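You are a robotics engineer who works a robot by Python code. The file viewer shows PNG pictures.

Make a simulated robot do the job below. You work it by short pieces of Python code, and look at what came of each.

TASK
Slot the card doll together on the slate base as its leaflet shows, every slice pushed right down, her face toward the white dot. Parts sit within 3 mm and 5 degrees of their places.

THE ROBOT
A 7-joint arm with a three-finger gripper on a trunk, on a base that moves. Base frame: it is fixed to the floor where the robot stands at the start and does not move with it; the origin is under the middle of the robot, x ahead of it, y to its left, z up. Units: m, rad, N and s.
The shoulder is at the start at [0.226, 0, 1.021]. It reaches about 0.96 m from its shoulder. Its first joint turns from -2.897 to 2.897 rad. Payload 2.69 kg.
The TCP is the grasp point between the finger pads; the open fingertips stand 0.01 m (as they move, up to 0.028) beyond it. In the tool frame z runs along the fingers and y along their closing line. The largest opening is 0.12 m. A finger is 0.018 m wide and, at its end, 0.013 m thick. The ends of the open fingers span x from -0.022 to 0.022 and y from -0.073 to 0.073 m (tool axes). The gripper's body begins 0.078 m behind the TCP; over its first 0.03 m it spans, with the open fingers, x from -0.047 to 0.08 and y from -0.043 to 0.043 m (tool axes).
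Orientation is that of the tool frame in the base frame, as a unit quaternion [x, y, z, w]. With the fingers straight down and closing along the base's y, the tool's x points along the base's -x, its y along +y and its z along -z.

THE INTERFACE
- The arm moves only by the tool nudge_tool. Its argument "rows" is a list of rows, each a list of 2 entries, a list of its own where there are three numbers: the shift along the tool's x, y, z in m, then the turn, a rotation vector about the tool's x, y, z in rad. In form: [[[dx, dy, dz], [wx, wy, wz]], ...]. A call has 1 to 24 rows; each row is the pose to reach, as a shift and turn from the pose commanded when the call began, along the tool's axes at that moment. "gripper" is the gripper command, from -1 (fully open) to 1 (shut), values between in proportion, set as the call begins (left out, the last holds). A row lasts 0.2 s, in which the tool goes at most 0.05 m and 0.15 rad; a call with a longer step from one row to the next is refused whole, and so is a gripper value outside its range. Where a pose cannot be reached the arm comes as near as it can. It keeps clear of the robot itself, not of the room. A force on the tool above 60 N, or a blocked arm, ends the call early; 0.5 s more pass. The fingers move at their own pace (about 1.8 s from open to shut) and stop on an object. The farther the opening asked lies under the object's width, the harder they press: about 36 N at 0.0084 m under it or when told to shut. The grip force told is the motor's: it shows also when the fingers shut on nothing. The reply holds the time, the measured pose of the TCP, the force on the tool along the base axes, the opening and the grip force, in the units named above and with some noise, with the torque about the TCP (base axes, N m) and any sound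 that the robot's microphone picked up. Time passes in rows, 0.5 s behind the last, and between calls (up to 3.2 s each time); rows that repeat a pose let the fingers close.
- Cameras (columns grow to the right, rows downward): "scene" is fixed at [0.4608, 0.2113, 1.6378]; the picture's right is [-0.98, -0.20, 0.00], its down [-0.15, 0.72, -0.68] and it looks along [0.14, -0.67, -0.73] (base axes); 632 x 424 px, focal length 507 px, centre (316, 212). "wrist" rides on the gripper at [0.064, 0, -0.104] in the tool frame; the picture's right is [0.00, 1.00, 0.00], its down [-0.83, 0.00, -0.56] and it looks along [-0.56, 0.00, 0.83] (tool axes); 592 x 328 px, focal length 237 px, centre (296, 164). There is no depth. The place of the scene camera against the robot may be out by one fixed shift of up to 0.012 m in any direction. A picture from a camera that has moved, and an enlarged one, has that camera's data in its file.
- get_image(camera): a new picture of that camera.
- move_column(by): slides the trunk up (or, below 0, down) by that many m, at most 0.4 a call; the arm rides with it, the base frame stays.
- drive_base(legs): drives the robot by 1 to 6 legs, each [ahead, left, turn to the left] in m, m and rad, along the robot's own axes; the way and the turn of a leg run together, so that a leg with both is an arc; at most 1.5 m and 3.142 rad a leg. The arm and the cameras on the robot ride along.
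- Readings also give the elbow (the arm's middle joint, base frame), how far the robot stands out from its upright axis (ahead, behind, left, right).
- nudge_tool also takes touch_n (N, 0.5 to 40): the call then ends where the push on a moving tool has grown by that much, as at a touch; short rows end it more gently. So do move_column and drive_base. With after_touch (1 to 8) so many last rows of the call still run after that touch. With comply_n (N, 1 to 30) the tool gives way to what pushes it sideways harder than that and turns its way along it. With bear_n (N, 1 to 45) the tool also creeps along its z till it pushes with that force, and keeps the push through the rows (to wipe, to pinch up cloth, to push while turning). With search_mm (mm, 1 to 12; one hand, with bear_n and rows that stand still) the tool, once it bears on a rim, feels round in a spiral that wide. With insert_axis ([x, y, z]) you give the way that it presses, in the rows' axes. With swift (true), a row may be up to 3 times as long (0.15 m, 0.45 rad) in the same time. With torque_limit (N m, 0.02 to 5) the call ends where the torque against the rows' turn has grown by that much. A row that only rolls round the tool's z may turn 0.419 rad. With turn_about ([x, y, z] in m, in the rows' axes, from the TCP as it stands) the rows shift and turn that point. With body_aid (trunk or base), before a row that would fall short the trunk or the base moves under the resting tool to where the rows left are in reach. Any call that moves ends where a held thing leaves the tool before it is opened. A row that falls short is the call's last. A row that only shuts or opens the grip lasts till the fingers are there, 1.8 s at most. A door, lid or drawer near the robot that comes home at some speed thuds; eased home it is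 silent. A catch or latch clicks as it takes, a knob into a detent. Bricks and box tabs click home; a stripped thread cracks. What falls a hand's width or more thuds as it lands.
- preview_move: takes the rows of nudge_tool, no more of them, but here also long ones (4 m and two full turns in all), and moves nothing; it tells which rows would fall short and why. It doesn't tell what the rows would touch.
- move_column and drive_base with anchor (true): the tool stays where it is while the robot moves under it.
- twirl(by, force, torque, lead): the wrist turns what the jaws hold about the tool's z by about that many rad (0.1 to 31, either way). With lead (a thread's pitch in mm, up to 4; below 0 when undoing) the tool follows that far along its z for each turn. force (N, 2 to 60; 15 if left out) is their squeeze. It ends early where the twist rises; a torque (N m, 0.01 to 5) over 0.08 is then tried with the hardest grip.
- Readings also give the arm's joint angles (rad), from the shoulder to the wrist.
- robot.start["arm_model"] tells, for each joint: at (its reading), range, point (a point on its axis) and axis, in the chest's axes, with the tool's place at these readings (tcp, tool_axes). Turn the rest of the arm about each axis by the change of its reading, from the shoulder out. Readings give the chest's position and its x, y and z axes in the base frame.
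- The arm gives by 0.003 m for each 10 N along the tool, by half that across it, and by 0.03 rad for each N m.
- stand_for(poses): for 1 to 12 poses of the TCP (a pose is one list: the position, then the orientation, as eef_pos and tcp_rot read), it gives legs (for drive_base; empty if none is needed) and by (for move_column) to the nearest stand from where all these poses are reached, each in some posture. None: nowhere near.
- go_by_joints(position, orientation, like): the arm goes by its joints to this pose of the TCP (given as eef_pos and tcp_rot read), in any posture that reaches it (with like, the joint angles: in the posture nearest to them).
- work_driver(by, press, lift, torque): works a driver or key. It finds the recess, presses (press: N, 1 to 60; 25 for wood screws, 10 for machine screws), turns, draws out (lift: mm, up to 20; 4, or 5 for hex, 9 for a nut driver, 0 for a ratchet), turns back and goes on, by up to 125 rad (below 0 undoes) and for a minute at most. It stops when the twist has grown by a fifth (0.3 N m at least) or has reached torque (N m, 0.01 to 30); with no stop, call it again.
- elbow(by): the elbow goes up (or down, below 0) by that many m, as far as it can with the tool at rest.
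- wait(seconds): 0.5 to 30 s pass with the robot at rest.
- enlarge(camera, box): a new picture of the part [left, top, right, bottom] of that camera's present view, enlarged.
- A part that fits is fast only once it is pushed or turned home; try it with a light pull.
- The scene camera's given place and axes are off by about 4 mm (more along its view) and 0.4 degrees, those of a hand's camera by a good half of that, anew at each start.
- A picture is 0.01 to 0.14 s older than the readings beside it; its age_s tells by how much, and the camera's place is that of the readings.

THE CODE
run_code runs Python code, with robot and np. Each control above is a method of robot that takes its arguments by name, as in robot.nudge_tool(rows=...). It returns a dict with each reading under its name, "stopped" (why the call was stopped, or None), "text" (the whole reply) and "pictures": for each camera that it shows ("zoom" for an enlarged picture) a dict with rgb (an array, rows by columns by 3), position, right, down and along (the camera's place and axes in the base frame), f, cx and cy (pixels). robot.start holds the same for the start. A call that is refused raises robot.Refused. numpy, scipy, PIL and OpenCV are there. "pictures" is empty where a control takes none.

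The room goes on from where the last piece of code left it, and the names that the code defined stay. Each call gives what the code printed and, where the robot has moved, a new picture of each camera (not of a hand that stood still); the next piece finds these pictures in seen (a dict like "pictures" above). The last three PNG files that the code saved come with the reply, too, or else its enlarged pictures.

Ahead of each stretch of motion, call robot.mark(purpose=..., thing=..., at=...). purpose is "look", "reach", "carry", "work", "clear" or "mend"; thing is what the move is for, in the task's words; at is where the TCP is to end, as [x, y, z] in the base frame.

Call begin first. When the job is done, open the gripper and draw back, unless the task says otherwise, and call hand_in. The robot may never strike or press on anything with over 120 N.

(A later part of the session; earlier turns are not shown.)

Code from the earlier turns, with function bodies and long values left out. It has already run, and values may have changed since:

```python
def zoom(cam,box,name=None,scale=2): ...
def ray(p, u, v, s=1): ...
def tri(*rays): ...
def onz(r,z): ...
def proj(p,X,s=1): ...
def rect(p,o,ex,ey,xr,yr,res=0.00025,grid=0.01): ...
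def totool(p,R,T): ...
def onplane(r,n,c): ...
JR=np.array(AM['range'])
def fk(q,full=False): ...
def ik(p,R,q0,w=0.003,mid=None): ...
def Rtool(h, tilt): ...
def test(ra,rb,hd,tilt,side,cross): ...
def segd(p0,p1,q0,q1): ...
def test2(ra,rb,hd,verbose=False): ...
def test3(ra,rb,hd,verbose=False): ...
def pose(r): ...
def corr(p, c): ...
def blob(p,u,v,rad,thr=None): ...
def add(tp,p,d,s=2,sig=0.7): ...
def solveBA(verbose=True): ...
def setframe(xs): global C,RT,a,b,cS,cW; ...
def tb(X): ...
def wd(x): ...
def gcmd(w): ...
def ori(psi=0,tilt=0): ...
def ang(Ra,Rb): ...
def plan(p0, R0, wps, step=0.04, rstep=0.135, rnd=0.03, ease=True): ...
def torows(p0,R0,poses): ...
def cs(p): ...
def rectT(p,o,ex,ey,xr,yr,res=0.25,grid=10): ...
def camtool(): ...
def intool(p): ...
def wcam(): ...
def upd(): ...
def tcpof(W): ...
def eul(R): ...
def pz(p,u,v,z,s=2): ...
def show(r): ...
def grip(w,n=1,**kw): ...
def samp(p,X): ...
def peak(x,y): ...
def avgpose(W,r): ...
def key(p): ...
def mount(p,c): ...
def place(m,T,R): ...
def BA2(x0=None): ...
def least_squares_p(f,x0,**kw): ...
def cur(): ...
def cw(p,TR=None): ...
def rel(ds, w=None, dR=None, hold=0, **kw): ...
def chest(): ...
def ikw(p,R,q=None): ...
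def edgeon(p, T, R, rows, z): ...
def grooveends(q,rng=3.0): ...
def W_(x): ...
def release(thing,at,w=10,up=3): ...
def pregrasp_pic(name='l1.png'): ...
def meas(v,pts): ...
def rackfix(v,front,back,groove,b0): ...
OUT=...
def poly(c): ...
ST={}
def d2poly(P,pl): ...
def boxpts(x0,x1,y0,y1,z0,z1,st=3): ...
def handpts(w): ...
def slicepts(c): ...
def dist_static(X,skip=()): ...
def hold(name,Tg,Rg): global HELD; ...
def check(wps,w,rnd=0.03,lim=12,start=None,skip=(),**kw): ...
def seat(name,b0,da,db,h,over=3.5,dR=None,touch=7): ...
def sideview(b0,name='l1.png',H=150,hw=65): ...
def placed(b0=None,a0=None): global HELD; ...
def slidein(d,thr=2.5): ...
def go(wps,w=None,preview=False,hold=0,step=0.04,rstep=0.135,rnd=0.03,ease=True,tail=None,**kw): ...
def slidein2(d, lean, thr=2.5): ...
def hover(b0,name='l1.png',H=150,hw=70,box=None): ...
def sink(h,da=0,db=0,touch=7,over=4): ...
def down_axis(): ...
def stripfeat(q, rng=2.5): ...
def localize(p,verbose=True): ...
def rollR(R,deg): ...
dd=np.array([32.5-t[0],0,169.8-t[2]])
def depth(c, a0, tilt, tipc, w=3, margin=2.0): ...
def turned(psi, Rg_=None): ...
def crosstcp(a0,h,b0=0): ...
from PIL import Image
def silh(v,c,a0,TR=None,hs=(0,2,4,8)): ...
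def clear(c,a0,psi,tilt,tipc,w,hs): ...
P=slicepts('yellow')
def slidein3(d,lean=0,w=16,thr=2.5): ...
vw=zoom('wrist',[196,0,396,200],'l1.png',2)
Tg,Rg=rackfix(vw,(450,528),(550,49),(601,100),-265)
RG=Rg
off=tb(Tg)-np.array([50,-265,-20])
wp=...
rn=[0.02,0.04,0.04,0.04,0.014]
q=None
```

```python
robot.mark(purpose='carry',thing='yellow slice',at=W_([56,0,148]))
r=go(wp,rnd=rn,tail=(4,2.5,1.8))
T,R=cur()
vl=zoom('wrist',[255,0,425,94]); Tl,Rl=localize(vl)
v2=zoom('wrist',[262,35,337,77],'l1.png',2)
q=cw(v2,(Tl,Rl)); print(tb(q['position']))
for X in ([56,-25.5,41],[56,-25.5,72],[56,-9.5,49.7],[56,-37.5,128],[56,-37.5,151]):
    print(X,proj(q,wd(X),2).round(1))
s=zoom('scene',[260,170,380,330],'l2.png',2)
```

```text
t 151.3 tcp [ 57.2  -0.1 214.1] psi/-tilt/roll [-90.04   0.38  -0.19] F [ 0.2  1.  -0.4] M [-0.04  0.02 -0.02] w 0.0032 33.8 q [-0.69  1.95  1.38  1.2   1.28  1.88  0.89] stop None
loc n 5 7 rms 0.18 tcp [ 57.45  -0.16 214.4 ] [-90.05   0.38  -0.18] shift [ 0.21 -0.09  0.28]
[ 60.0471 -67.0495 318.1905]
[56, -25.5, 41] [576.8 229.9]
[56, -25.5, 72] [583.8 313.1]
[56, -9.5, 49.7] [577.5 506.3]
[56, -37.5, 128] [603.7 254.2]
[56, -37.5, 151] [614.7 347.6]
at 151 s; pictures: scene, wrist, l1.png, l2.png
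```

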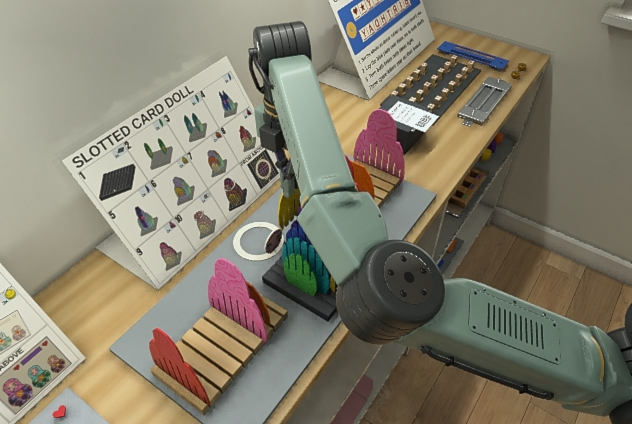

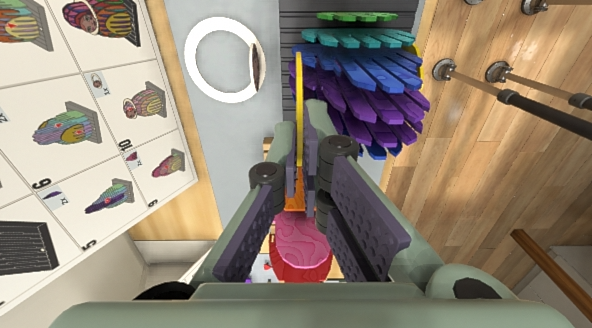

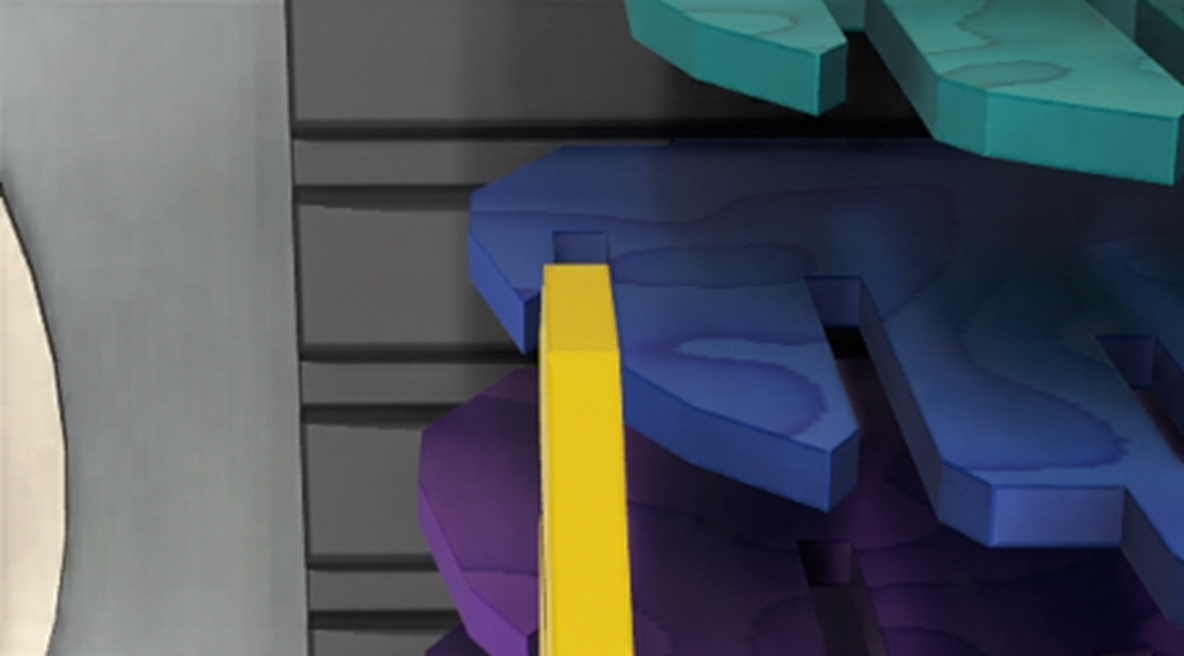

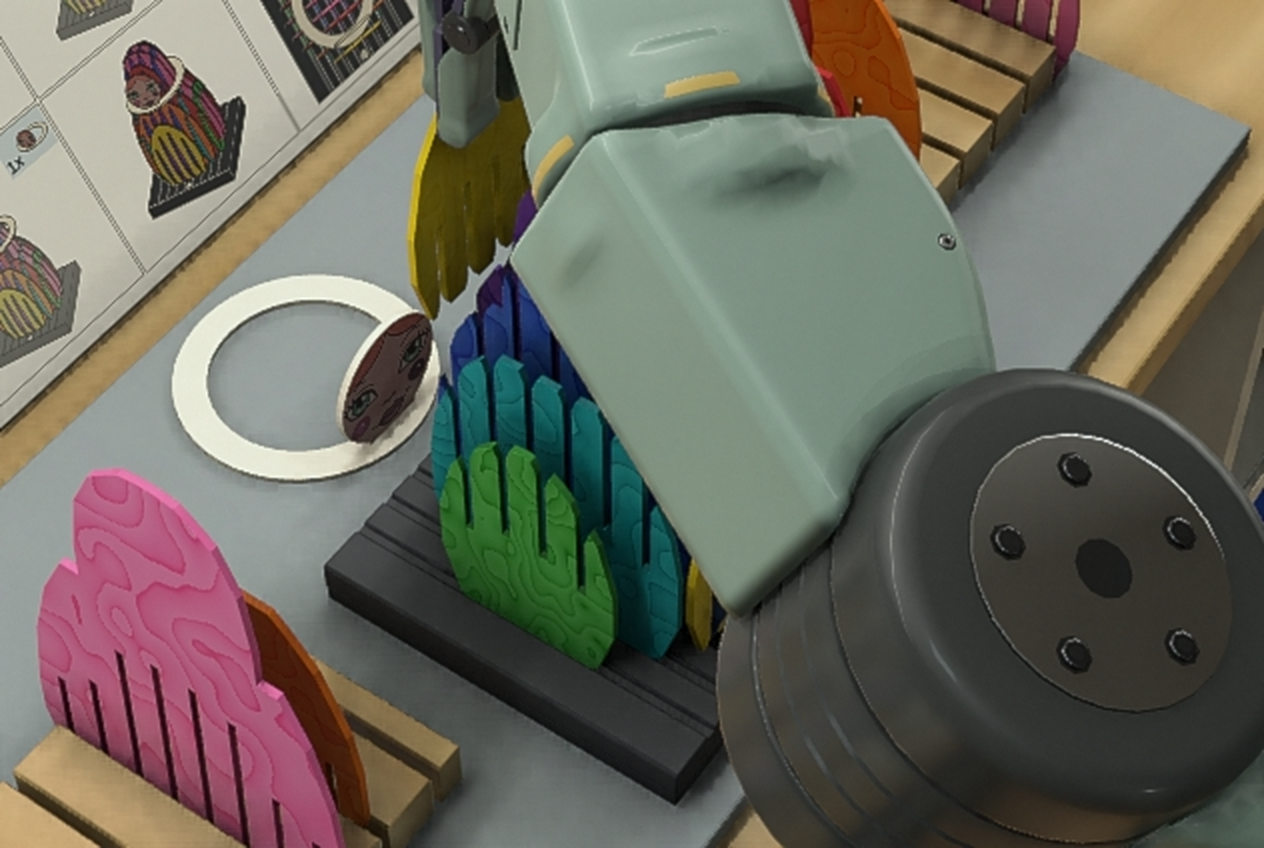

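```python
ringA=zoom('wrist',[170,8,280,112],'l2.png',2); ringA_TR=(Tl,Rl)
robot.mark(purpose='work',thing='yellow slice',at=W_([55.8,0,148]))
zs=[5,14,24,34,44,51,55,58,61,64,66.5]
r=rel([[-1.5,-0.2,-z] for z in zs],touch_n=3)
T,R=cur(); v=zoom('wrist',[230,20,400,190],'l1.png',2)
```

```text
t 154.8 tcp [ 55.3  -0.3 147.8] psi/-tilt/roll [-90.05   0.37  -0.1 ] F [ 0.7 -0.2  0.9] M [ 0.02 -0.01  0.  ] w 0.0032 33.5 q [-0.74  1.86  1.42  1.34  1.32  1.78  0.84] stop None
at 155 s; pictures: scene, wrist, l2.png, l1.png
```

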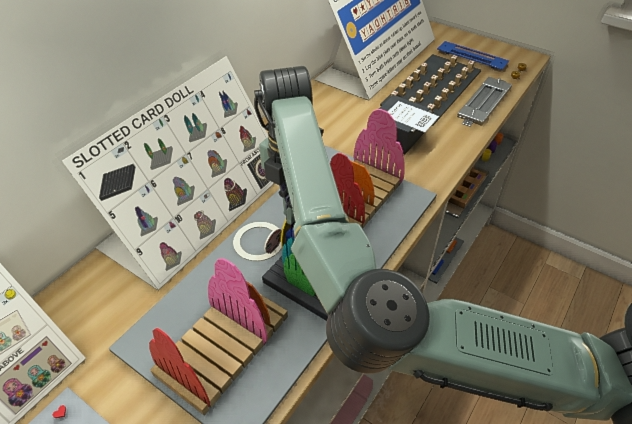

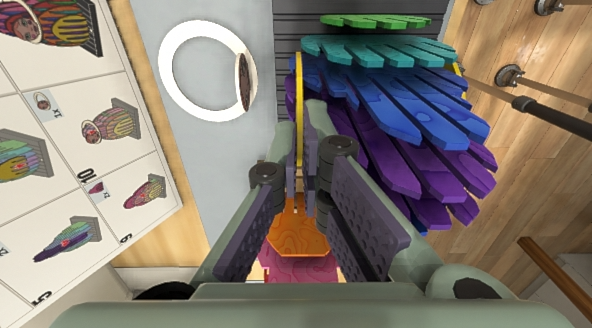

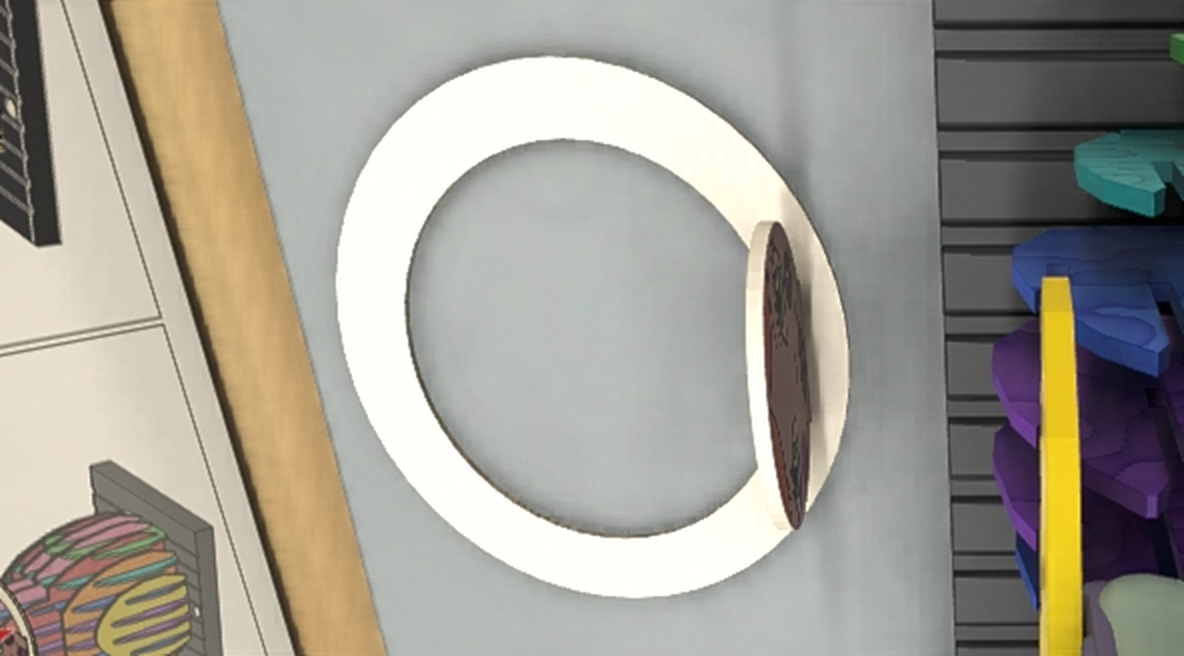

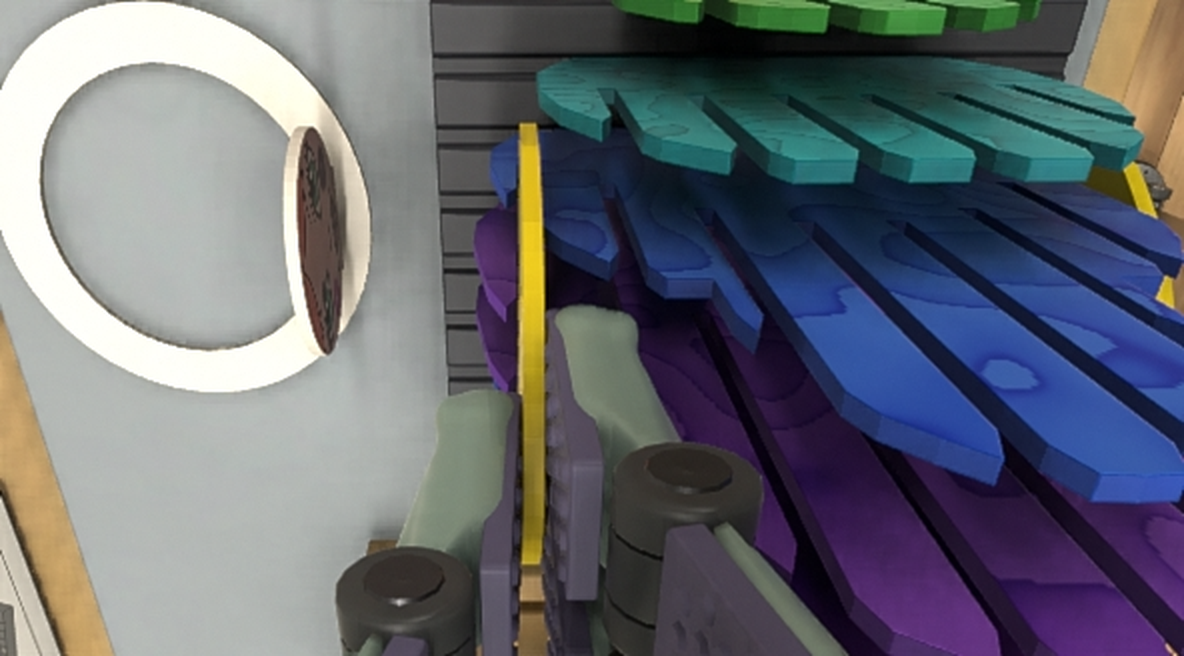

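```python
ringB=zoom('wrist',[145,10,275,132]); ringB_TR=(T,R)
robot.mark(purpose='clear',thing='yellow slice',at=W_([56,0,149]))
r=rel([[0.4,0,0],[0.7,0,0.5]],w=7)
T,R=cur(); v=zoom('wrist',[230,20,400,190],'l1.png',2)
vl=zoom('wrist',[255,0,425,94]); Tl,Rl=localize(vl)
silh(v,'yellow',55.8,(Tl,Rl))
```

```text
t 155.9 tcp [ 56.   -0.6 147.7] psi/-tilt/roll [-90.01   0.34  -0.04] F [ 0.   0.7 -0.1] M [ 0.03 -0.02  0.  ] w 0.0061 0.0 q [-0.74  1.86  1.42  1.34  1.32  1.78  0.84] stop None
loc n 4 4 rms 0.18 tcp [ 55.85  -0.33 147.92] [-90.01   0.34  -0.04] shift [-0.16  0.27  0.2 ]
0 [526.8  93.5] [ 56. -38.  24.] [527.7 463.7] [56. 31. 71.]
2 [526.9  94.8] [ 56. -38.  26.] [527.8 468.1] [56. 31. 73.]
4 [527.   96.2] [ 56. -38.  28.] [527.9 472.4] [56. 31. 75.]
8 [527.2  98.9] [ 56. -38.  32.] [528.1 481.4] [56. 31. 79.]
at 156 s; pictures: scene, wrist, l1.png
```

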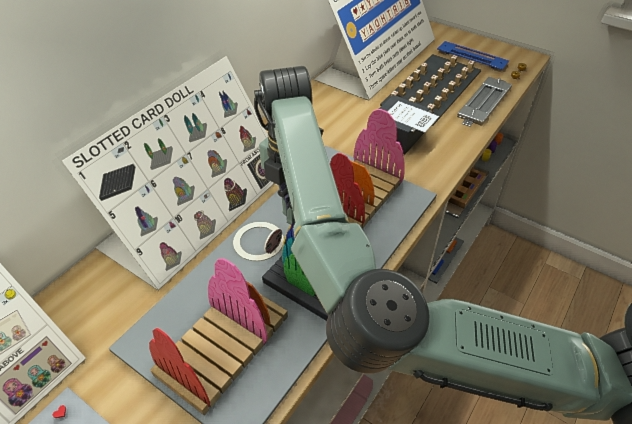

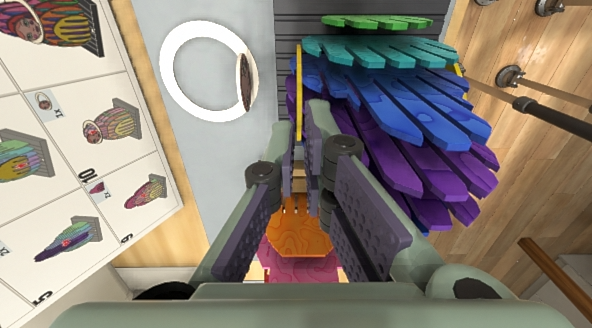

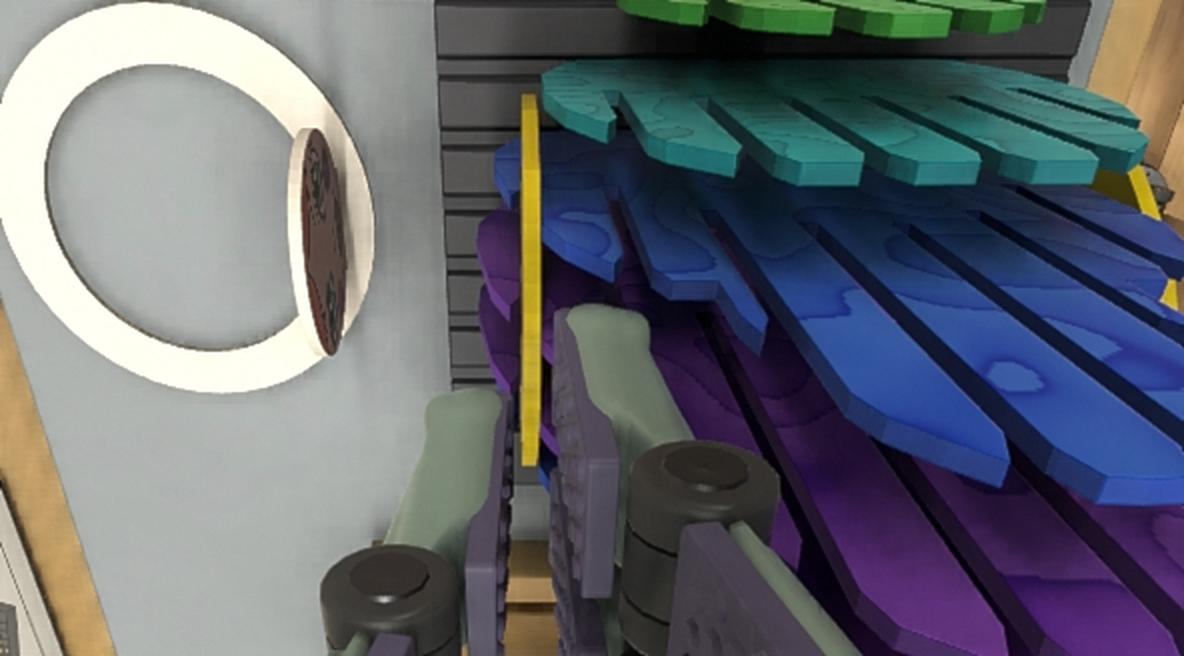

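```python
placed(a0=56)
def padov(c,tilt,tipc):
    t=np.radians(tilt); back=np.array([np.sin(t),np.cos(t)]); xx=np.array([-np.cos(t),np.sin(t)])
    out=[]
    for xc in(0,13,-13):
        g=np.array([np.array(tipc)+back*d+xx*(xc+x) for d in np.arange(1.5,36,1.0) for x in np.arange(-7.5,8,1.0)])
        out.append(int((d2poly(g,poly(c))<0).sum()))
    return out
def depth2(c,a0,tilt,tipc,w=7,margin=1.2):
    R=RT.T@ori(-90,tilt); tcp=np.array([a0,tipc[0],tipc[1]])-23.5*R[:,2]; H=handpts(w); H=H[H[:,2]>-60]@R.T+tcp
    last=None
    for h in np.arange(84,-1,-2.0):
        d=dist_static(H+[0,0,h],skip=[k for k in ST if abs(ST[k][1][1])>100])
        if d and min(d.values())<margin: return h+2,min(d,key=d.get)
    return 0,None
print(padov('yellow',0,(0,85)))
import time; t0=time.time()
for tilt in (35,45,50,55,60,70):
    best=[]
    for u in (24,26,27.5,29,32,36):
        for z in (76,80,84,88,92,96,100):
            ov=padov('orange',tilt,(u,z))
            if min(ov)>=45 and ov[0]>=90: best.append((u,z,ov))
    # only the highest feasible z for each u
    cand={}
    for u,z,ov in best: cand[u]=(z,ov)
    print(tilt,[(u,z,ov,depth2('orange',-40,tilt,(u,z))) for u,(z,ov) in cand.items()],round(time.time()-t0))
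```

```text
[204, 121, 121]
35 [(24, 100, [169, 194, 77], (np.float64(62.0), 'blue2')), (26, 100, [140, 182, 47], (np.float64(62.0), 'blue2')), (27.5, 96, [154, 224, 58], (np.float64(64.0), 'blue2')), (29, 92, [166, 251, 67], (np.float64(68.0), 'blue2')), (32, 88, [157, 249, 49], (np.float64(70.0), 'blue2')), (36, 76, [193, 299, 49], (np.float64(48.0), 'teal2'))] 2
45 [(24, 100, [160, 167, 107], (np.float64(62.0), 'blue2')), (26, 100, [132, 150, 78], (np.float64(62.0), 'blue2')), (27.5, 100, [108, 136, 56], (np.float64(60.0), 'blue2')), (29, 96, [124, 168, 65], (np.float64(64.0), 'blue2')), (32, 92, [114, 168, 49], (np.float64(64.0), 'blue2')), (36, 80, [150, 212, 49], (np.float64(48.0), 'teal2'))] 4
50 [(24, 100, [157, 153, 123], (np.float64(64.0), 'blue2')), (26, 100, [128, 135, 94], (np.float64(62.0), 'blue2')), (27.5, 100, [108, 121, 73], (np.float64(60.0), 'blue2')), (29, 96, [120, 147, 82], (np.float64(64.0), 'blue2')), (32, 92, [112, 144, 65], (np.float64(64.0), 'blue2')), (36, 80, [145, 190, 62], (np.float64(48.0), 'teal2'))] 6
55 [(24, 100, [154, 140, 138], (np.float64(66.0), 'blue2')), (26, 100, [126, 121, 110], (np.float64(62.0), 'blue2')), (27.5, 100, [106, 103, 90], (np.float64(58.0), 'blue2')), (29, 96, [119, 127, 99], (np.float64(62.0), 'blue2')), (32, 92, [108, 125, 78], (np.float64(62.0), 'blue2')), (36, 84, [114, 136, 60], (np.float64(44.0), 'teal2'))] 8
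60 [(24, 100, [160, 125, 160], (np.float64(66.0), 'blue2')), (26, 100, [128, 106, 128], (np.float64(62.0), 'blue2')), (27.5, 100, [112, 88, 112], (np.float64(58.0), 'blue2')), (29, 96, [112, 109, 110], (np.float64(62.0), 'blue2')), (32, 92, [112, 112, 97], (np.float64(36.0), 'teal2')), (36, 84, [109, 112, 75], (np.float64(46.0), 'teal2'))] 10
70 [(24, 100, [158, 100, 195], (np.float64(68.0), 'blue2')), (26, 100, [130, 77, 166], (np.float64(62.0), 'blue2')), (27.5, 100, [108, 57, 146], (np.float64(58.0), 'blue2')), (29, 96, [120, 79, 154], (np.float64(58.0), 'blue2')), (32, 92, [112, 72, 130], (np.float64(36.0), 'teal2')), (36, 84, [111, 83, 109], (np.float64(46.0), 'teal2'))] 12
at 156 s; pictures: none, as the robot has not moved
```

```python
for a0 in (-40,40):
  for tilt in (35,45,50,55,60):
    cand={}
    for u in (33,35,37,39,41,43,45):
        for z in np.arange(56,96,2):
            ov=padov('orange',tilt,(u,z))
            if min(ov)>=40 and ov[0]>=90: cand[u]=(int(z),ov)
    print(a0,tilt,[(u,z,ov,int((dd:=depth2('orange',a0,tilt,(u,z)))[0]),dd[1]) for u,(z,ov) in cand.items()])
```

```text
-40 35 [(33, 86, [160, 254, 47], 72, 'blue2'), (35, 80, [180, 277, 46], 46, 'teal2'), (37, 74, [189, 301, 44], 50, 'teal2'), (39, 66, [205, 341, 44], 58, 'teal2')]
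-40 45 [(33, 90, [116, 168, 47], 66, 'blue2'), (35, 84, [136, 192, 47], 44, 'teal2'), (37, 78, [148, 213, 44], 46, 'teal2'), (39, 70, [159, 250, 42], 54, 'teal2'), (41, 58, [182, 299, 42], 64, 'teal2')]
-40 50 [(33, 92, [97, 130, 49], 36, 'teal2'), (35, 88, [101, 136, 40], 40, 'teal2'), (37, 80, [129, 176, 46], 48, 'teal2'), (39, 74, [131, 196, 40], 50, 'teal2'), (41, 62, [156, 247, 41], 60, 'teal2')]
-40 55 [(33, 92, [96, 111, 63], 36, 'teal2'), (35, 88, [101, 117, 56], 40, 'teal2'), (37, 84, [100, 122, 43], 44, 'teal2'), (39, 76, [119, 160, 45], 50, 'teal2'), (41, 66, [134, 202, 42], 56, 'teal2')]
-40 60 [(33, 92, [96, 96, 82], 36, 'teal2'), (35, 88, [96, 96, 72], 42, 'teal2'), (37, 86, [90, 86, 50], 44, 'teal2'), (39, 80, [94, 112, 45], 46, 'teal2'), (41, 72, [102, 140, 41], 50, 'teal2'), (43, 58, [124, 186, 40], 62, 'teal2')]
40 35 [(33, 86, [160, 254, 47], 72, 'blue2'), (35, 80, [180, 277, 46], 76, 'blue2'), (37, 74, [189, 301, 44], 80, 'blue2'), (39, 66, [205, 341, 44], 86, 'blue2')]
40 45 [(33, 90, [116, 168, 47], 64, 'blue2'), (35, 84, [136, 192, 47], 70, 'blue2'), (37, 78, [148, 213, 44], 72, 'blue2'), (39, 70, [159, 250, 42], 80, 'blue2'), (41, 58, [182, 299, 42], 86, 'blue2')]
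40 50 [(33, 92, [97, 130, 49], 60, 'blue2'), (35, 88, [101, 136, 40], 64, 'blue2'), (37, 80, [129, 176, 46], 70, 'blue2'), (39, 74, [131, 196, 40], 72, 'blue2'), (41, 62, [156, 247, 41], 82, 'blue2')]
40 55 [(33, 92, [96, 111, 63], 60, 'blue2'), (35, 88, [101, 117, 56], 60, 'blue2'), (37, 84, [100, 122, 43], 62, 'blue2'), (39, 76, [119, 160, 45], 68, 'blue2'), (41, 66, [134, 202, 42], 52, 'teal2')]
40 60 [(33, 92, [96, 96, 82], 58, 'blue2'), (35, 88, [96, 96, 72], 60, 'blue2'), (37, 86, [90, 86, 50], 58, 'blue2'), (39, 80, [94, 112, 45], 44, 'teal2'), (41, 72, [102, 140, 41], 52, 'teal2'), (43, 58, [124, 186, 40], 60, 'teal2')]
at 156 s; pictures: none, as the robot has not moved
```

```python
def tcp_for(tilt,tipc):
    t=np.radians(tilt); return np.array(tipc,float)+23.5*np.array([np.sin(t),np.cos(t)])
def chain(ps,q=None):
    for p_,R_ in ps:
        q,e,m=ikw(wd(p_),R_,q); print(np.round(p_,0),q.round(2),round(float(e),4),round(float(m),2))
    return q
u,z=tcp_for(45,(35.5,82)); print(u,z)
print('far rack -> rear, psi +90')
chain([([50-u,-209,z+40],ori(0,20)),([50-u,-209,z-20],ori(0,45)),([50-u,-209,z+100],ori(0,45)),([20,-150,z+170],ori(45,45)),([40,-u,z+125],ori(90,45)),([40,-u,z+46],ori(90,45))])
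print('near rack -> front, psi -90')
chain([([50-u,153,z+40],ori(0,20)),([50-u,153,z-20],ori(0,45)),([50-u,153,z+60],ori(0,45)),([-50,110,z+125],ori(-45,45)),([-40,u,z+125],ori(-90,45)),([-40,u,z+46],ori(-90,45))])
u6,z6=tcp_for(60,(39.5,78))
print('far rack -> rear, psi -90 tilt 60')
chain([([50-u6,-209,z6+40],ori(0,30)),([50-u6,-209,z6-20],ori(0,60)),([50-u6,-209,z6+100],ori(0,60)),([20,-100,z6+190],ori(-45,60)),([40,u6,z6+125],ori(-90,60)),([40,u6,z6+46],ori(-90,60))])
print(JR if 'JR' in globals() else '')
```

```text
52.117009357883866 98.61700935788387
far rack -> rear, psi +90
[  -2. -209.  139.] [-0.48  1.82  1.36  1.7   1.63  1.66 -1.32] 0.0001 0.34
[  -2. -209.   79.] [-0.54  1.73  1.52  2.06  2.2   1.58 -1.62] 0.0 0.43
[  -2. -209.  199.] [-0.53  1.84  1.28  1.96  2.    1.69 -1.47] 0.0001 0.32
[  20. -150.  269.] [-0.34  2.14  1.52  1.51  1.74  1.99 -1.9 ] 0.0001 0.02
[ 40. -52. 224.] [-0.22  2.16  2.02  1.13  1.41  2.01 -2.28] 0.0288 0.0
[ 40. -52. 145.] [-0.22  2.13  2.08  1.25  1.37  1.95 -2.41] 0.0001 0.03
near rack -> front, psi -90
[ -2. 153. 139.] [-1.31  1.72  1.25  1.86  1.55  1.56 -0.67] 0.0 0.44
[ -2. 153.  79.] [-1.52  1.47  1.37  2.24  2.09  1.24 -0.83] 0.0001 0.33
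[ -2. 153. 159.] [-1.48  1.58  1.19  2.17  1.9   1.32 -0.8 ] 0.0 0.39
[-50. 110. 224.] [-1.46  1.47  0.95  1.99  1.29  1.4   0.11] 0.0 0.58
[-40.  52. 224.] [-1.25  1.68  1.17  1.59  0.76  1.54  0.96] 0.0 0.47
[-40.  52. 145.] [-1.29  1.57  1.27  1.69  0.86  1.45  1.01] 0.0 0.55
far rack -> rear, psi -90 tilt 60
[ -10. -209.  130.] [-0.52  1.79  1.37  1.88  1.82  1.64 -1.44] 0.0 0.37
[ -10. -209.   70.] [-0.52  1.79  1.7   2.2   2.49  1.6  -1.86] 0.0001 0.37
[ -10. -209.  190.] [-0.55  1.82  1.38  2.14  2.3   1.71 -1.62] 0.0001 0.3
[  20. -100.  280.] [-1.03  1.55  0.98  2.    1.65  1.11 -0.32] 0.0 0.56
[ 40.  60. 215.] [-1.1   1.64  1.28  1.25  0.6   1.51  1.19] 0.0 0.49
[ 40.  60. 136.] [-1.13  1.53  1.35  1.32  0.67  1.45  1.26] 0.0 0.56
[[-2.8623  2.8623]
 [-1.1519  2.1642]
 [-2.5656  2.5656]
 [ 0.0349  2.5656]
 [-2.8623  2.8623]
 [-2.0071  2.0071]
 [-3.002   3.002 ]]
at 156 s; pictures: none, as the robot has not moved
```

```python
for tilt,tc in ((60,(38.5,76)),(60,(39,76)),(65,(37,80)),(65,(37,78)),(65,(37.5,77)),(68,(36,80))):
    print(tilt,tc,padov('orange',tilt,tc),depth2('orange',40,tilt,tc),clear('orange',40,-90,tilt,tc,7,(46,50,54,60,70)))
```

```text
60 (38.5, 76) [122, 144, 68] (np.float64(52.0), 'teal2') [(46, 'pink2', -1.4), (50, 'pink2', -1.4), (54, 'pink2', -1.4), (60, 'pink2', -1.4), (70, 'blue2', 3.6)]
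60 (39, 76) [115, 143, 60] (np.float64(48.0), 'teal2') [(46, 'pink2', -0.9), (50, 'pink2', -0.9), (54, 'pink2', -0.9), (60, 'pink2', -0.9), (70, 'blue2', 3.9)]
65 (37, 80) [122, 119, 94] (np.float64(52.0), 'teal2') [(46, 'pink2', -1.0), (50, 'pink2', -1.0), (54, 'pink2', -1.0), (60, 'pink2', -1.0), (70, 'pink2', -1.0)]
65 (37, 78) [133, 135, 102] (np.float64(54.0), 'teal2') [(46, 'teal2', -1.4), (50, 'pink2', -1.0), (54, 'pink2', -1.0), (60, 'pink2', -1.0), (70, 'pink2', -1.0)]
65 (37.5, 77) [131, 136, 97] (np.float64(56.0), 'teal2') [(46, 'teal2', -0.9), (50, 'pink2', -0.5), (54, 'pink2', -0.5), (60, 'pink2', -0.5), (70, 'pink2', -0.5)]
68 (36, 80) [137, 123, 119] (np.float64(58.0), 'teal2') [(46, 'pink2', -1.4), (50, 'pink2', -1.4), (54, 'pink2', -1.4), (60, 'pink2', -1.4), (70, 'pink2', -1.4)]
at 156 s; pictures: none, as the robot has not moved
```

```python
def clear2(c,a0,tilt,tipc,w,hs):
    R=RT.T@ori(-90,tilt); tcp=np.array([a0,tipc[0],tipc[1]])-23.5*R[:,2]; H=np.r_[handpts(w),boxpts(-52,52,-52,52,-230,-150,8)]@R.T+tcp
    out=[]
    for h in hs:
        d=dist_static(H+[0,0,h]); out.append((h,{k:round(v,1) for k,v in d.items() if v<(15 if abs(ST[k][1][1])>100 else 3)}))
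    return out
for tilt,tc in ((55,(33,92)),(55,(31,94)),(55,(27.5,100)),(50,(27.5,100)),(50,(32,92)),(45,(26,100)),(45,(27.5,100)),(40,(24,104)),(30,(20,106)),(20,(14,108)),(0,(0,110))):
    print(tilt,tc,padov('orange',tilt,tc),depth2('orange',40,tilt,tc),clear2('orange',40,tilt,tc,7,(56,58,60,62,66)))
```

```text
55 (33, 92) [96, 111, 63] (np.float64(60.0), 'blue2') [(56, {'blue2': 0.2}), (58, {'blue2': 0.9}), (60, {'blue2': 1.8}), (62, {'blue2': 2.4}), (66, {})]
55 (31, 94) [107, 121, 84] (np.float64(62.0), 'blue2') [(56, {'blue2': 0.2}), (58, {'blue2': 0.4}), (60, {'blue2': 1.0}), (62, {'blue2': 2.0}), (66, {})]
55 (27.5, 100) [106, 103, 90] (np.float64(60.0), 'blue2') [(56, {'blue2': 0.4}), (58, {'blue2': 1.1}), (60, {'blue2': 2.2}), (62, {}), (66, {})]
50 (27.5, 100) [108, 121, 73] (np.float64(60.0), 'blue2') [(56, {'blue2': 0.3}), (58, {'blue2': 1.0}), (60, {'blue2': 2.0}), (62, {}), (66, {})]
50 (32, 92) [112, 144, 65] (np.float64(64.0), 'blue2') [(56, {'blue2': -0.0}), (58, {'blue2': 0.6}), (60, {'blue2': 0.7}), (62, {'blue2': 1.1}), (66, {'blue2': 3.0})]
45 (26, 100) [132, 150, 78] (np.float64(66.0), 'purple2') [(56, {'blue2': 0.2, 'purple2': 0.6}), (58, {'blue2': 0.9, 'purple2': 0.6}), (60, {'blue2': 1.8, 'purple2': 0.6}), (62, {'blue2': 3.0, 'purple2': 0.6}), (66, {'purple2': 1.8})]
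45 (27.5, 100) [108, 136, 56] (np.float64(60.0), 'blue2') [(56, {'blue2': 0.2, 'purple2': 2.1}), (58, {'blue2': 0.9, 'purple2': 2.1}), (60, {'blue2': 1.8, 'purple2': 2.1}), (62, {'purple2': 2.1}), (66, {'purple2': 2.7})]
40 (24, 104) [125, 115, 56] (np.float64(66.0), 'purple2') [(56, {'blue2': 1.2, 'purple2': -0.8}), (58, {'blue2': 1.3, 'purple2': -0.3}), (60, {'blue2': 1.7, 'purple2': -0.1}), (62, {'blue2': 2.5, 'purple2': 0.8}), (66, {'purple2': 1.7})]
30 (20, 106) [161, 113, 70] (np.float64(70.0), 'purple2') [(56, {'blue2': 0.6, 'purple2': -1.1}), (58, {'blue2': 1.3, 'purple2': -1.0}), (60, {'blue2': 2.0, 'purple2': -1.0}), (62, {'blue2': 2.8, 'purple2': -1.0}), (66, {'purple2': 0.0})]
20 (14, 108) [173, 105, 119] (np.float64(72.0), 'purple2') [(56, {'blue2': 0.7, 'purple2': -1.4, 'purple1': -0.4}), (58, {'blue2': 1.3, 'purple2': -1.4, 'purple1': -0.4}), (60, {'blue2': 2.3, 'purple2': -1.0, 'purple1': -0.4}), (62, {'purple2': -0.4, 'purple1': -0.4}), (66, {'purple2': 0.6, 'purple1': 1.6})]
0 (0, 110) [128, 128, 128] (np.float64(72.0), 'purple2') [(56, {'purple2': -1.0, 'purple1': -1.0}), (58, {'purple2': -1.0, 'purple1': -1.0}), (60, {'purple2': -1.0, 'purple1': -1.0}), (62, {'purple2': -1.0, 'purple1': -1.0}), (66, {'purple2': -1.0, 'purple1': -1.0})]
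at 156 s; pictures: none, as the robot has not moved
```

```python
TC=(28,98); TILT=50
u,z=tcp_for(TILT,TC); G=np.array([50-u,-209,z-20]); Rq=ori(0,TILT); zt_=RT.T@Rq[:,2]; print(G,padov('orange',TILT,TC),clear2('orange',40,TILT,TC,6.5,(56,58,60)))
PG=G-zt_*32
wp=[(wd([62,-3,174]),ori(-90,0)),(wd([66,-75,218]),ori(-65,8)),(wd([10,-175,205]),ori(-15,35)),(wd(PG+[-6,0,30]),Rq),(wd(PG),Rq)]
rn=[0.015,0.05,0.05,0.02]
check(wp,6.5,rn)
chain([(tb(p_),R_) for p_,R_ in wp]+[(G,Rq)])
```

```text
[   3.998  -209.       93.1055] [117, 139, 81] [(56, {'blue2': -0.1}), (58, {'blue2': 0.6}), (60, {'blue2': 1.3})]
  near ('hand', 'blue1') (10.7, [57.0, -1.0, 154.0])
  near ('hand', 'blue2') (11.0, [57.0, -1.0, 154.0])
  near ('hand', 'purple2') (3.2, [57.0, -1.0, 154.0])
  near ('hand', 'purple1') (3.2, [57.0, -1.0, 154.0])
[ 62.  -3. 174.] [-0.71  1.93  1.46  1.26  1.26  1.78  0.88] 0.0001 0.22
[ 66. -75. 218.] [-0.61  1.92  1.34  1.2   1.26  1.77  0.35] 0.0001 0.24
[  10. -175.  205.] [-0.65  1.76  1.17  1.88  1.8   1.6  -1.05] 0.0 0.4
[ -27. -209.  144.] [-0.55  1.81  1.41  2.14  2.16  1.67 -1.65] 0.0001 0.33
[ -21. -209.  114.] [-0.55  1.77  1.48  2.14  2.22  1.64 -1.68] 0.0001 0.36
[   4. -209.   93.] [-0.54  1.73  1.52  2.09  2.28  1.6  -1.64] 0.0 0.41
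at 156 s; pictures: none, as the robot has not moved
```

```python
robot.mark(purpose='reach',thing='orange slice',at=W_(G))
r=go(wp,rnd=rn)
vp=pregrasp_pic('l1.png')
vw=zoom('wrist',[176,40,416,280],'l2.png',2)
```

```text
t 160.1 tcp [ -21.4 -207.9  114.4] psi/-tilt/roll [  0.29 -50.01  -0.42] F [-0.1  0.3  0.5] M [-0.01 -0.    0.01] w 0.0061 0.0 q [-0.56  1.84  1.51  2.15  2.18  1.59 -1.72] stop None
at 160 s; pictures: scene, wrist, l1.png, l2.png
```

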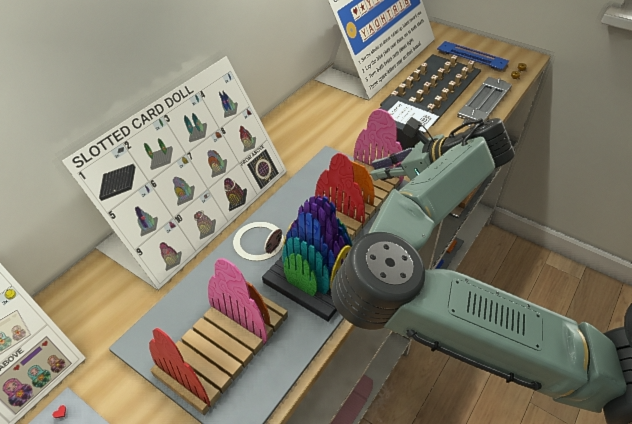

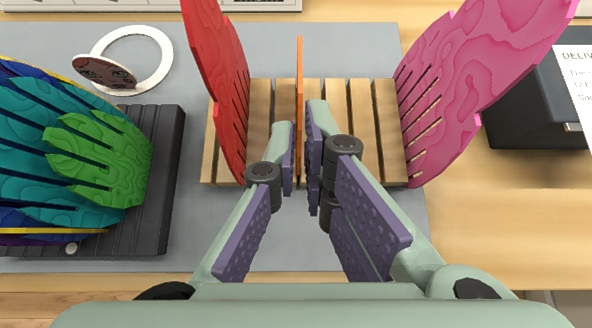

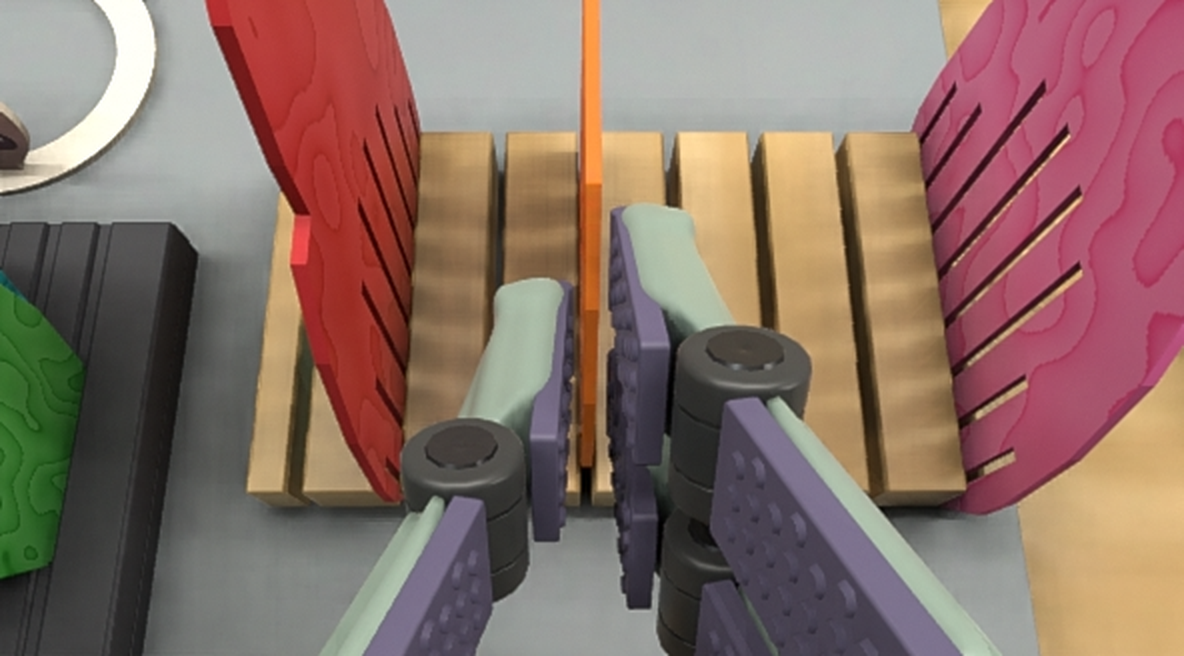

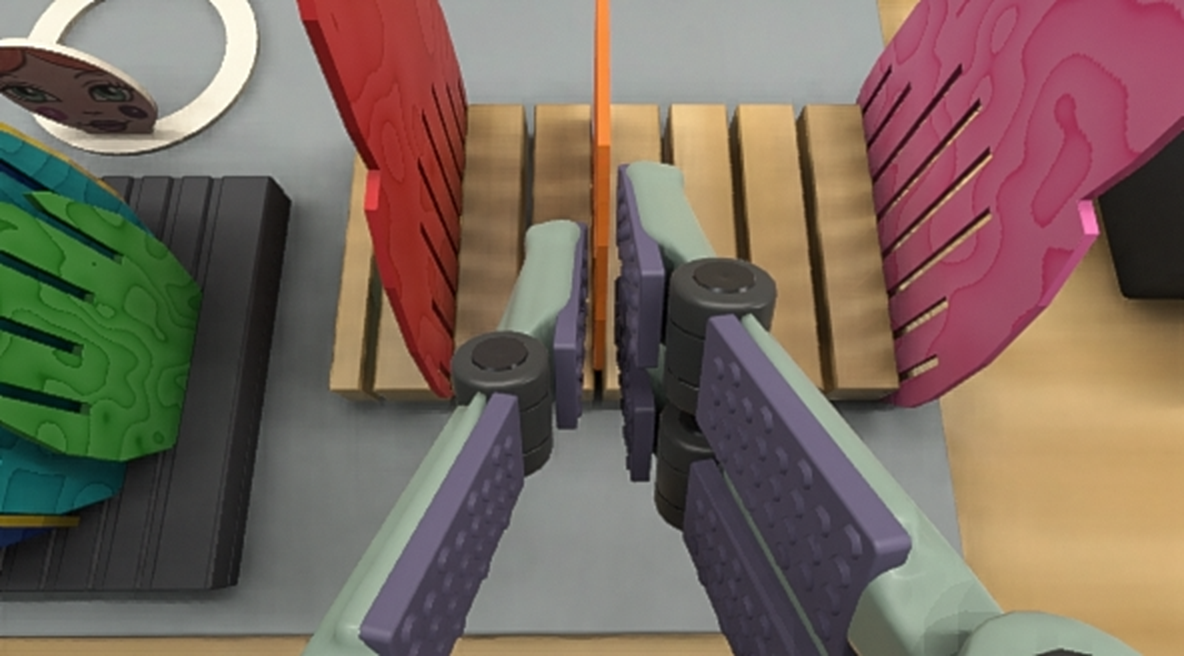

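```python
Tn,Rn=rackfix(vp,(350,492),(690,132),(587,485),-209)
q=cw(vp,(Tn,Rn))
for uu,zz in OUT['orange']:
    print((-uu,zz),proj(q,wd([50-uu,-209,zz-20]),2).round(1))
q0=cw(wcam(),(Tn,Rn)); print(proj(q0,wd([72,-209,99.5])))
```

```text
rackfix [ 0.88 -0.07 -0.35] [ -20.49 -207.98  114.07]
(-48, 0) [585.8 467.4]
(-53, 25) [587.2 464.2]
(-53, 45) [588.4 446.2]
(-50, 67) [589.9 410.1]
(-44, 87) [591.5 355.8]
(-37, 99) [592.5 302.2]
(-28, 114) [594.  224.7]
(-22, 119.5) [594.4 180.4]
[300.1919  36.2162]
at 160 s; pictures: none, as the robot has not moved
```

```python
for vv_,zz in((183,119.5),(310,95.6),(402,71.7),(465,23.9)): print(zz,50-pz(q,592,vv_,zz-20)[0])
s=zoom('scene',[195,250,280,350])
im=rectT(cs(s),[50,181+1.5,-20],[1,0,0],[0,0,1],(-75,75),(0,195),0.25,10)
Image.fromarray(im).save('l1.png')
```

```text
119.5 22.55752862554496
95.6 37.18458795886444
71.7 49.50218006647187
23.9 52.98227410366751
at 160 s; pictures: l1.png
```

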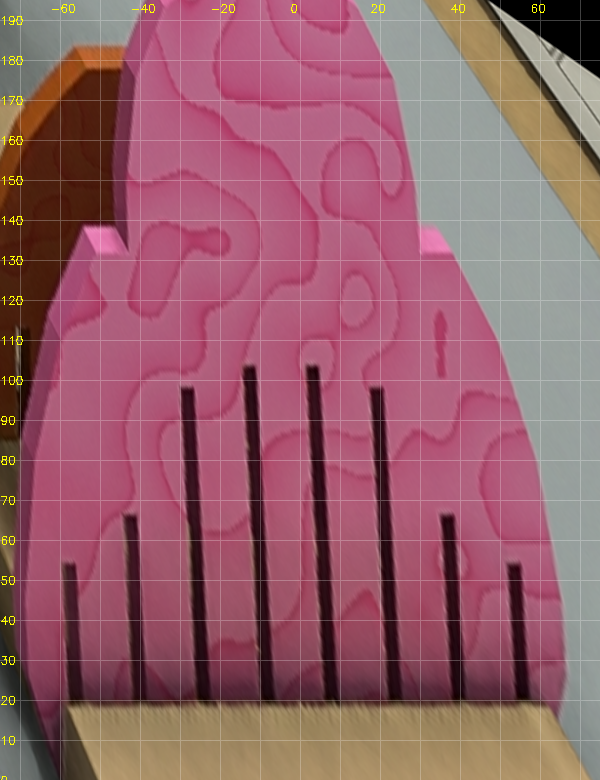

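```python
OUT['orange']=[(48,0),(53,23.9),(53,47.8),(49.5,71.7),(37.3,95.6),(22.5,119.5)]
OUT['teal']=[(43.7,-12),(44,0),(48,2),(53,23.9),(53,47.8),(49.5,71.7),(37.3,95.6),(22.5,119.5)]
for tc in((28,98),(27.5,97),(27,98),(27,99)): print(tc,padov('orange',50,tc),clear2('orange',40,50,tc,6.5,(56,58,60,62)))
```

```text
(28, 98) [92, 122, 55] [(56, {'blue2': -0.1}), (58, {'blue2': 0.6}), (60, {'blue2': 1.3}), (62, {'blue2': 2.2})]
(27.5, 97) [107, 136, 70] [(56, {'blue2': -0.4}), (58, {'blue2': 0.2}), (60, {'blue2': 0.9}), (62, {'blue2': 1.6})]
(27, 98) [105, 134, 68] [(56, {'blue2': -0.1}), (58, {'blue2': 0.6}), (60, {'blue2': 1.3}), (62, {'blue2': 2.2})]
(27, 99) [97, 123, 60] [(56, {'blue2': 0.2}), (58, {'blue2': 0.9}), (60, {'blue2': 1.6}), (62, {'blue2': 2.8})]
at 160 s; pictures: none, as the robot has not moved
```

```python
TC=(27,97.5); u,z=tcp_for(50,TC); G=np.array([50-u,-209.1,z-20]); d=G-tb(Tn); print(d)
vg=slidein3(d,w=15)
```

```text
[ 25.4868  -1.1228 -21.4681]
t 161.3 tcp [   6.6 -208.7   93.5] psi/-tilt/roll [  0.27 -50.01  -0.38] F [-0.1  0.4  0.1] M [-0.06  0.02 -0.02] w 0.0147 0.1 q [-0.55  1.81  1.57  2.08  2.23  1.53 -1.69] stop None
t 162.2 tcp [   6.6 -208.7   93.5] psi/-tilt/roll [  0.27 -50.01  -0.38] F [-0.   0.5  0.1] M [-0.04 -0.02  0.06] w 0.0032 33.3 q [-0.55  1.81  1.57  2.08  2.23  1.53 -1.69] stop None
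    ['mean force: [0.07, 0.13, 0.1]']
at 162 s; pictures: scene, wrist, l2.png
```

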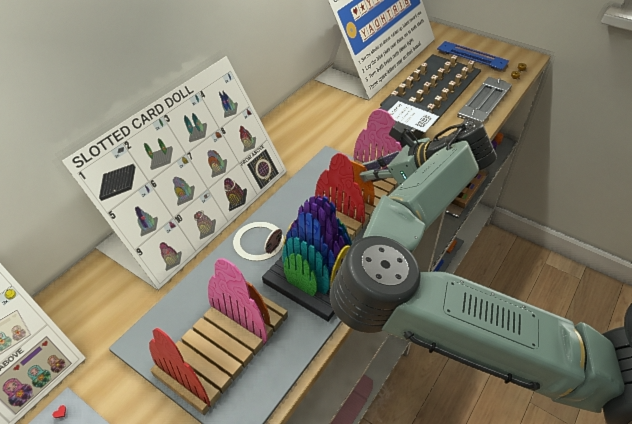

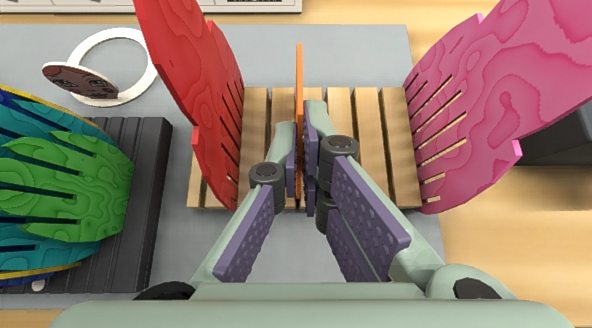

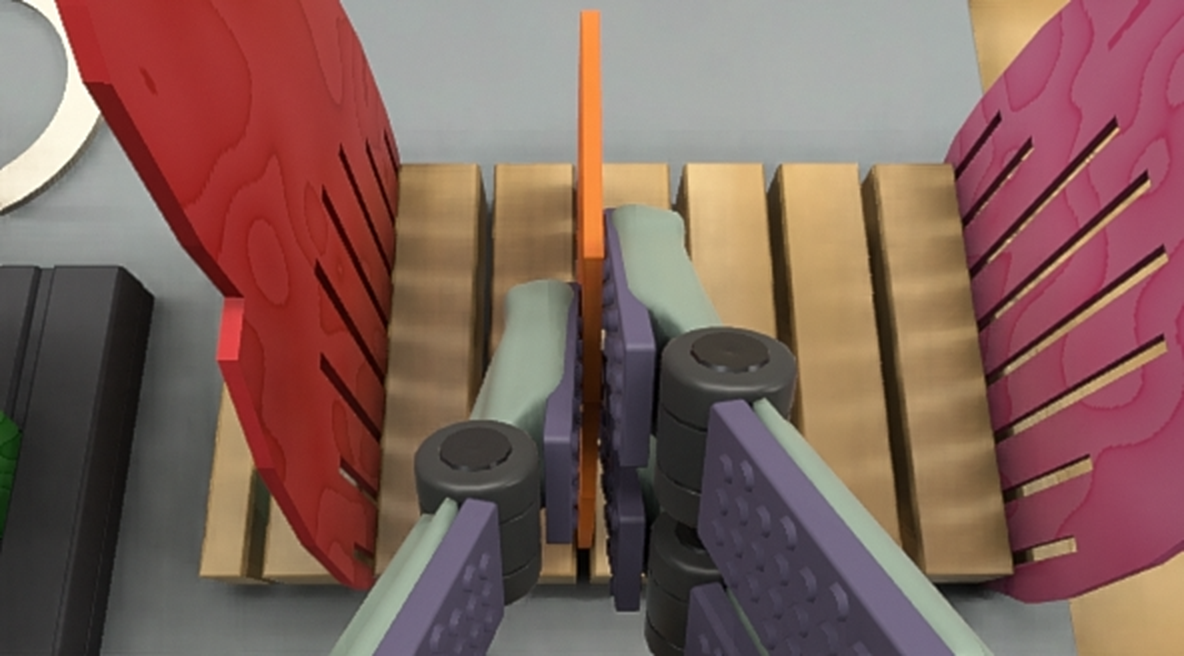

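```python
Tg,Rg=rackfix(vg,(300,576),(720,165),(584,572),-209)
q=cw(vg,(Tg,Rg)); m=[pz(q,591,11,99.5)[0],pz(q,592,258,99.5)[0],pz(q,585,547,3.9)[0]]; print(m,(m[0]+m[1])/2,m[2]+53)
ac=(m[0]+m[1])/2
ST['orange1']=('orange',np.array([ac,-209,-20.]),0)
hold('orange1',Tg,Rg); RG=Rg; off=tb(Tg)-np.array([ac,-209,-20]); off[1]=0; print(off,eul(RG))
t0_=tb(cur()[0])
wp=[(wd(t0_+[0,0,45]),turned(0)),(wd([0,-212,235]),turned(0)),(wd([0,-165,305]),turned(-12)),(wd([45,-40,330]),turned(-70)),(crosstcp(48,185),turned(-90)),(crosstcp(40.5,150),turned(-90)),(crosstcp(40,124),turned(-90))]
rn=[0.02,0.04,0.04,0.03,0.02,0.01]
check(wp,3,rn)
chain([(tb(p_),R_) for p_,R_ in wp])
```

```text
rackfix [-0.76 -0.48 -0.19] [   5.81 -209.19   93.29]
[np.float64(72.97981046946397), np.float64(27.438813631366017), np.float64(-2.991103869248574)] 50.209312050414994 50.008896130751424
[-44.3987   0.     113.2864] [  0.2689 -50.0124  -0.3828]
  near ('held', 'purple2') (2.2, [40.0, 44.0, 237.0])
  near ('held', 'purple1') (2.2, [40.0, 44.0, 237.0])
  near ('held', 'blue1') (5.4, [40.0, 44.0, 237.0])
  near ('held', 'blue2') (5.4, [40.0, 44.0, 237.0])
[   7. -209.  138.] [-0.54  1.77  1.42  2.05  2.2   1.63 -1.57] 0.0 0.38
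[   0. -212.  235.] [-0.52  1.86  1.24  1.95  2.06  1.72 -1.45] 0.0001 0.29
[   0. -165.  305.] [-0.68  1.82  1.    1.95  1.93  1.65 -1.11] 0.0001 0.34
[ 45. -40. 330.] [-0.89  1.65  0.86  1.42  1.16  1.51  0.42] 0.0 0.5
[ 48.  44. 298.] [-0.95  1.79  1.15  1.06  0.72  1.69  1.05] 0.0001 0.32
[ 40.  44. 263.] [-1.01  1.75  1.19  1.19  0.72  1.62  1.06] 0.0001 0.39
[ 40.  44. 237.] [-1.04  1.72  1.22  1.24  0.73  1.58  1.08] 0.0 0.43
at 162 s; pictures: none, as the robot has not moved
```

```python
wp=[(wd(t0_+[0,0,45]),turned(0)),(wd([0,-212,235]),turned(0)),(wd([0,-165,305]),turned(-12)),(wd([45,-40,332]),turned(-70)),(crosstcp(44,192),turned(-90)),(crosstcp(40.5,150),turned(-90))]
rn=[0.02,0.04,0.04,0.03,0.02]
check(wp,3,rn)
robot.mark(purpose='carry',thing='orange slice',at=W_(tb(crosstcp(40,59))))
r=go(wp,rnd=rn,tail=(4,2.5,1.8))
T,R=cur()
v=zoom('wrist',[230,70,370,210],'l1.png',2)
s=zoom('scene',[250,130,390,330],'l2.png',2)
```

```text
near ('held', 'purple2') (5.3, [40.0, 44.0, 263.0])
  near ('held', 'purple1') (5.3, [40.0, 44.0, 263.0])
t 166.7 tcp [ 39.2  42.5 263.3] psi/-tilt/roll [-90.03 -49.65   0.16] F [-0.1 -0.2 -0.1] M [ 0.   -0.03  0.  ] w 0.0032 33.5 q [-0.89  1.54  0.84  1.21  1.06  1.8   0.9 ] stop None
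at 167 s; pictures: scene, wrist, l1.png, l2.png
```

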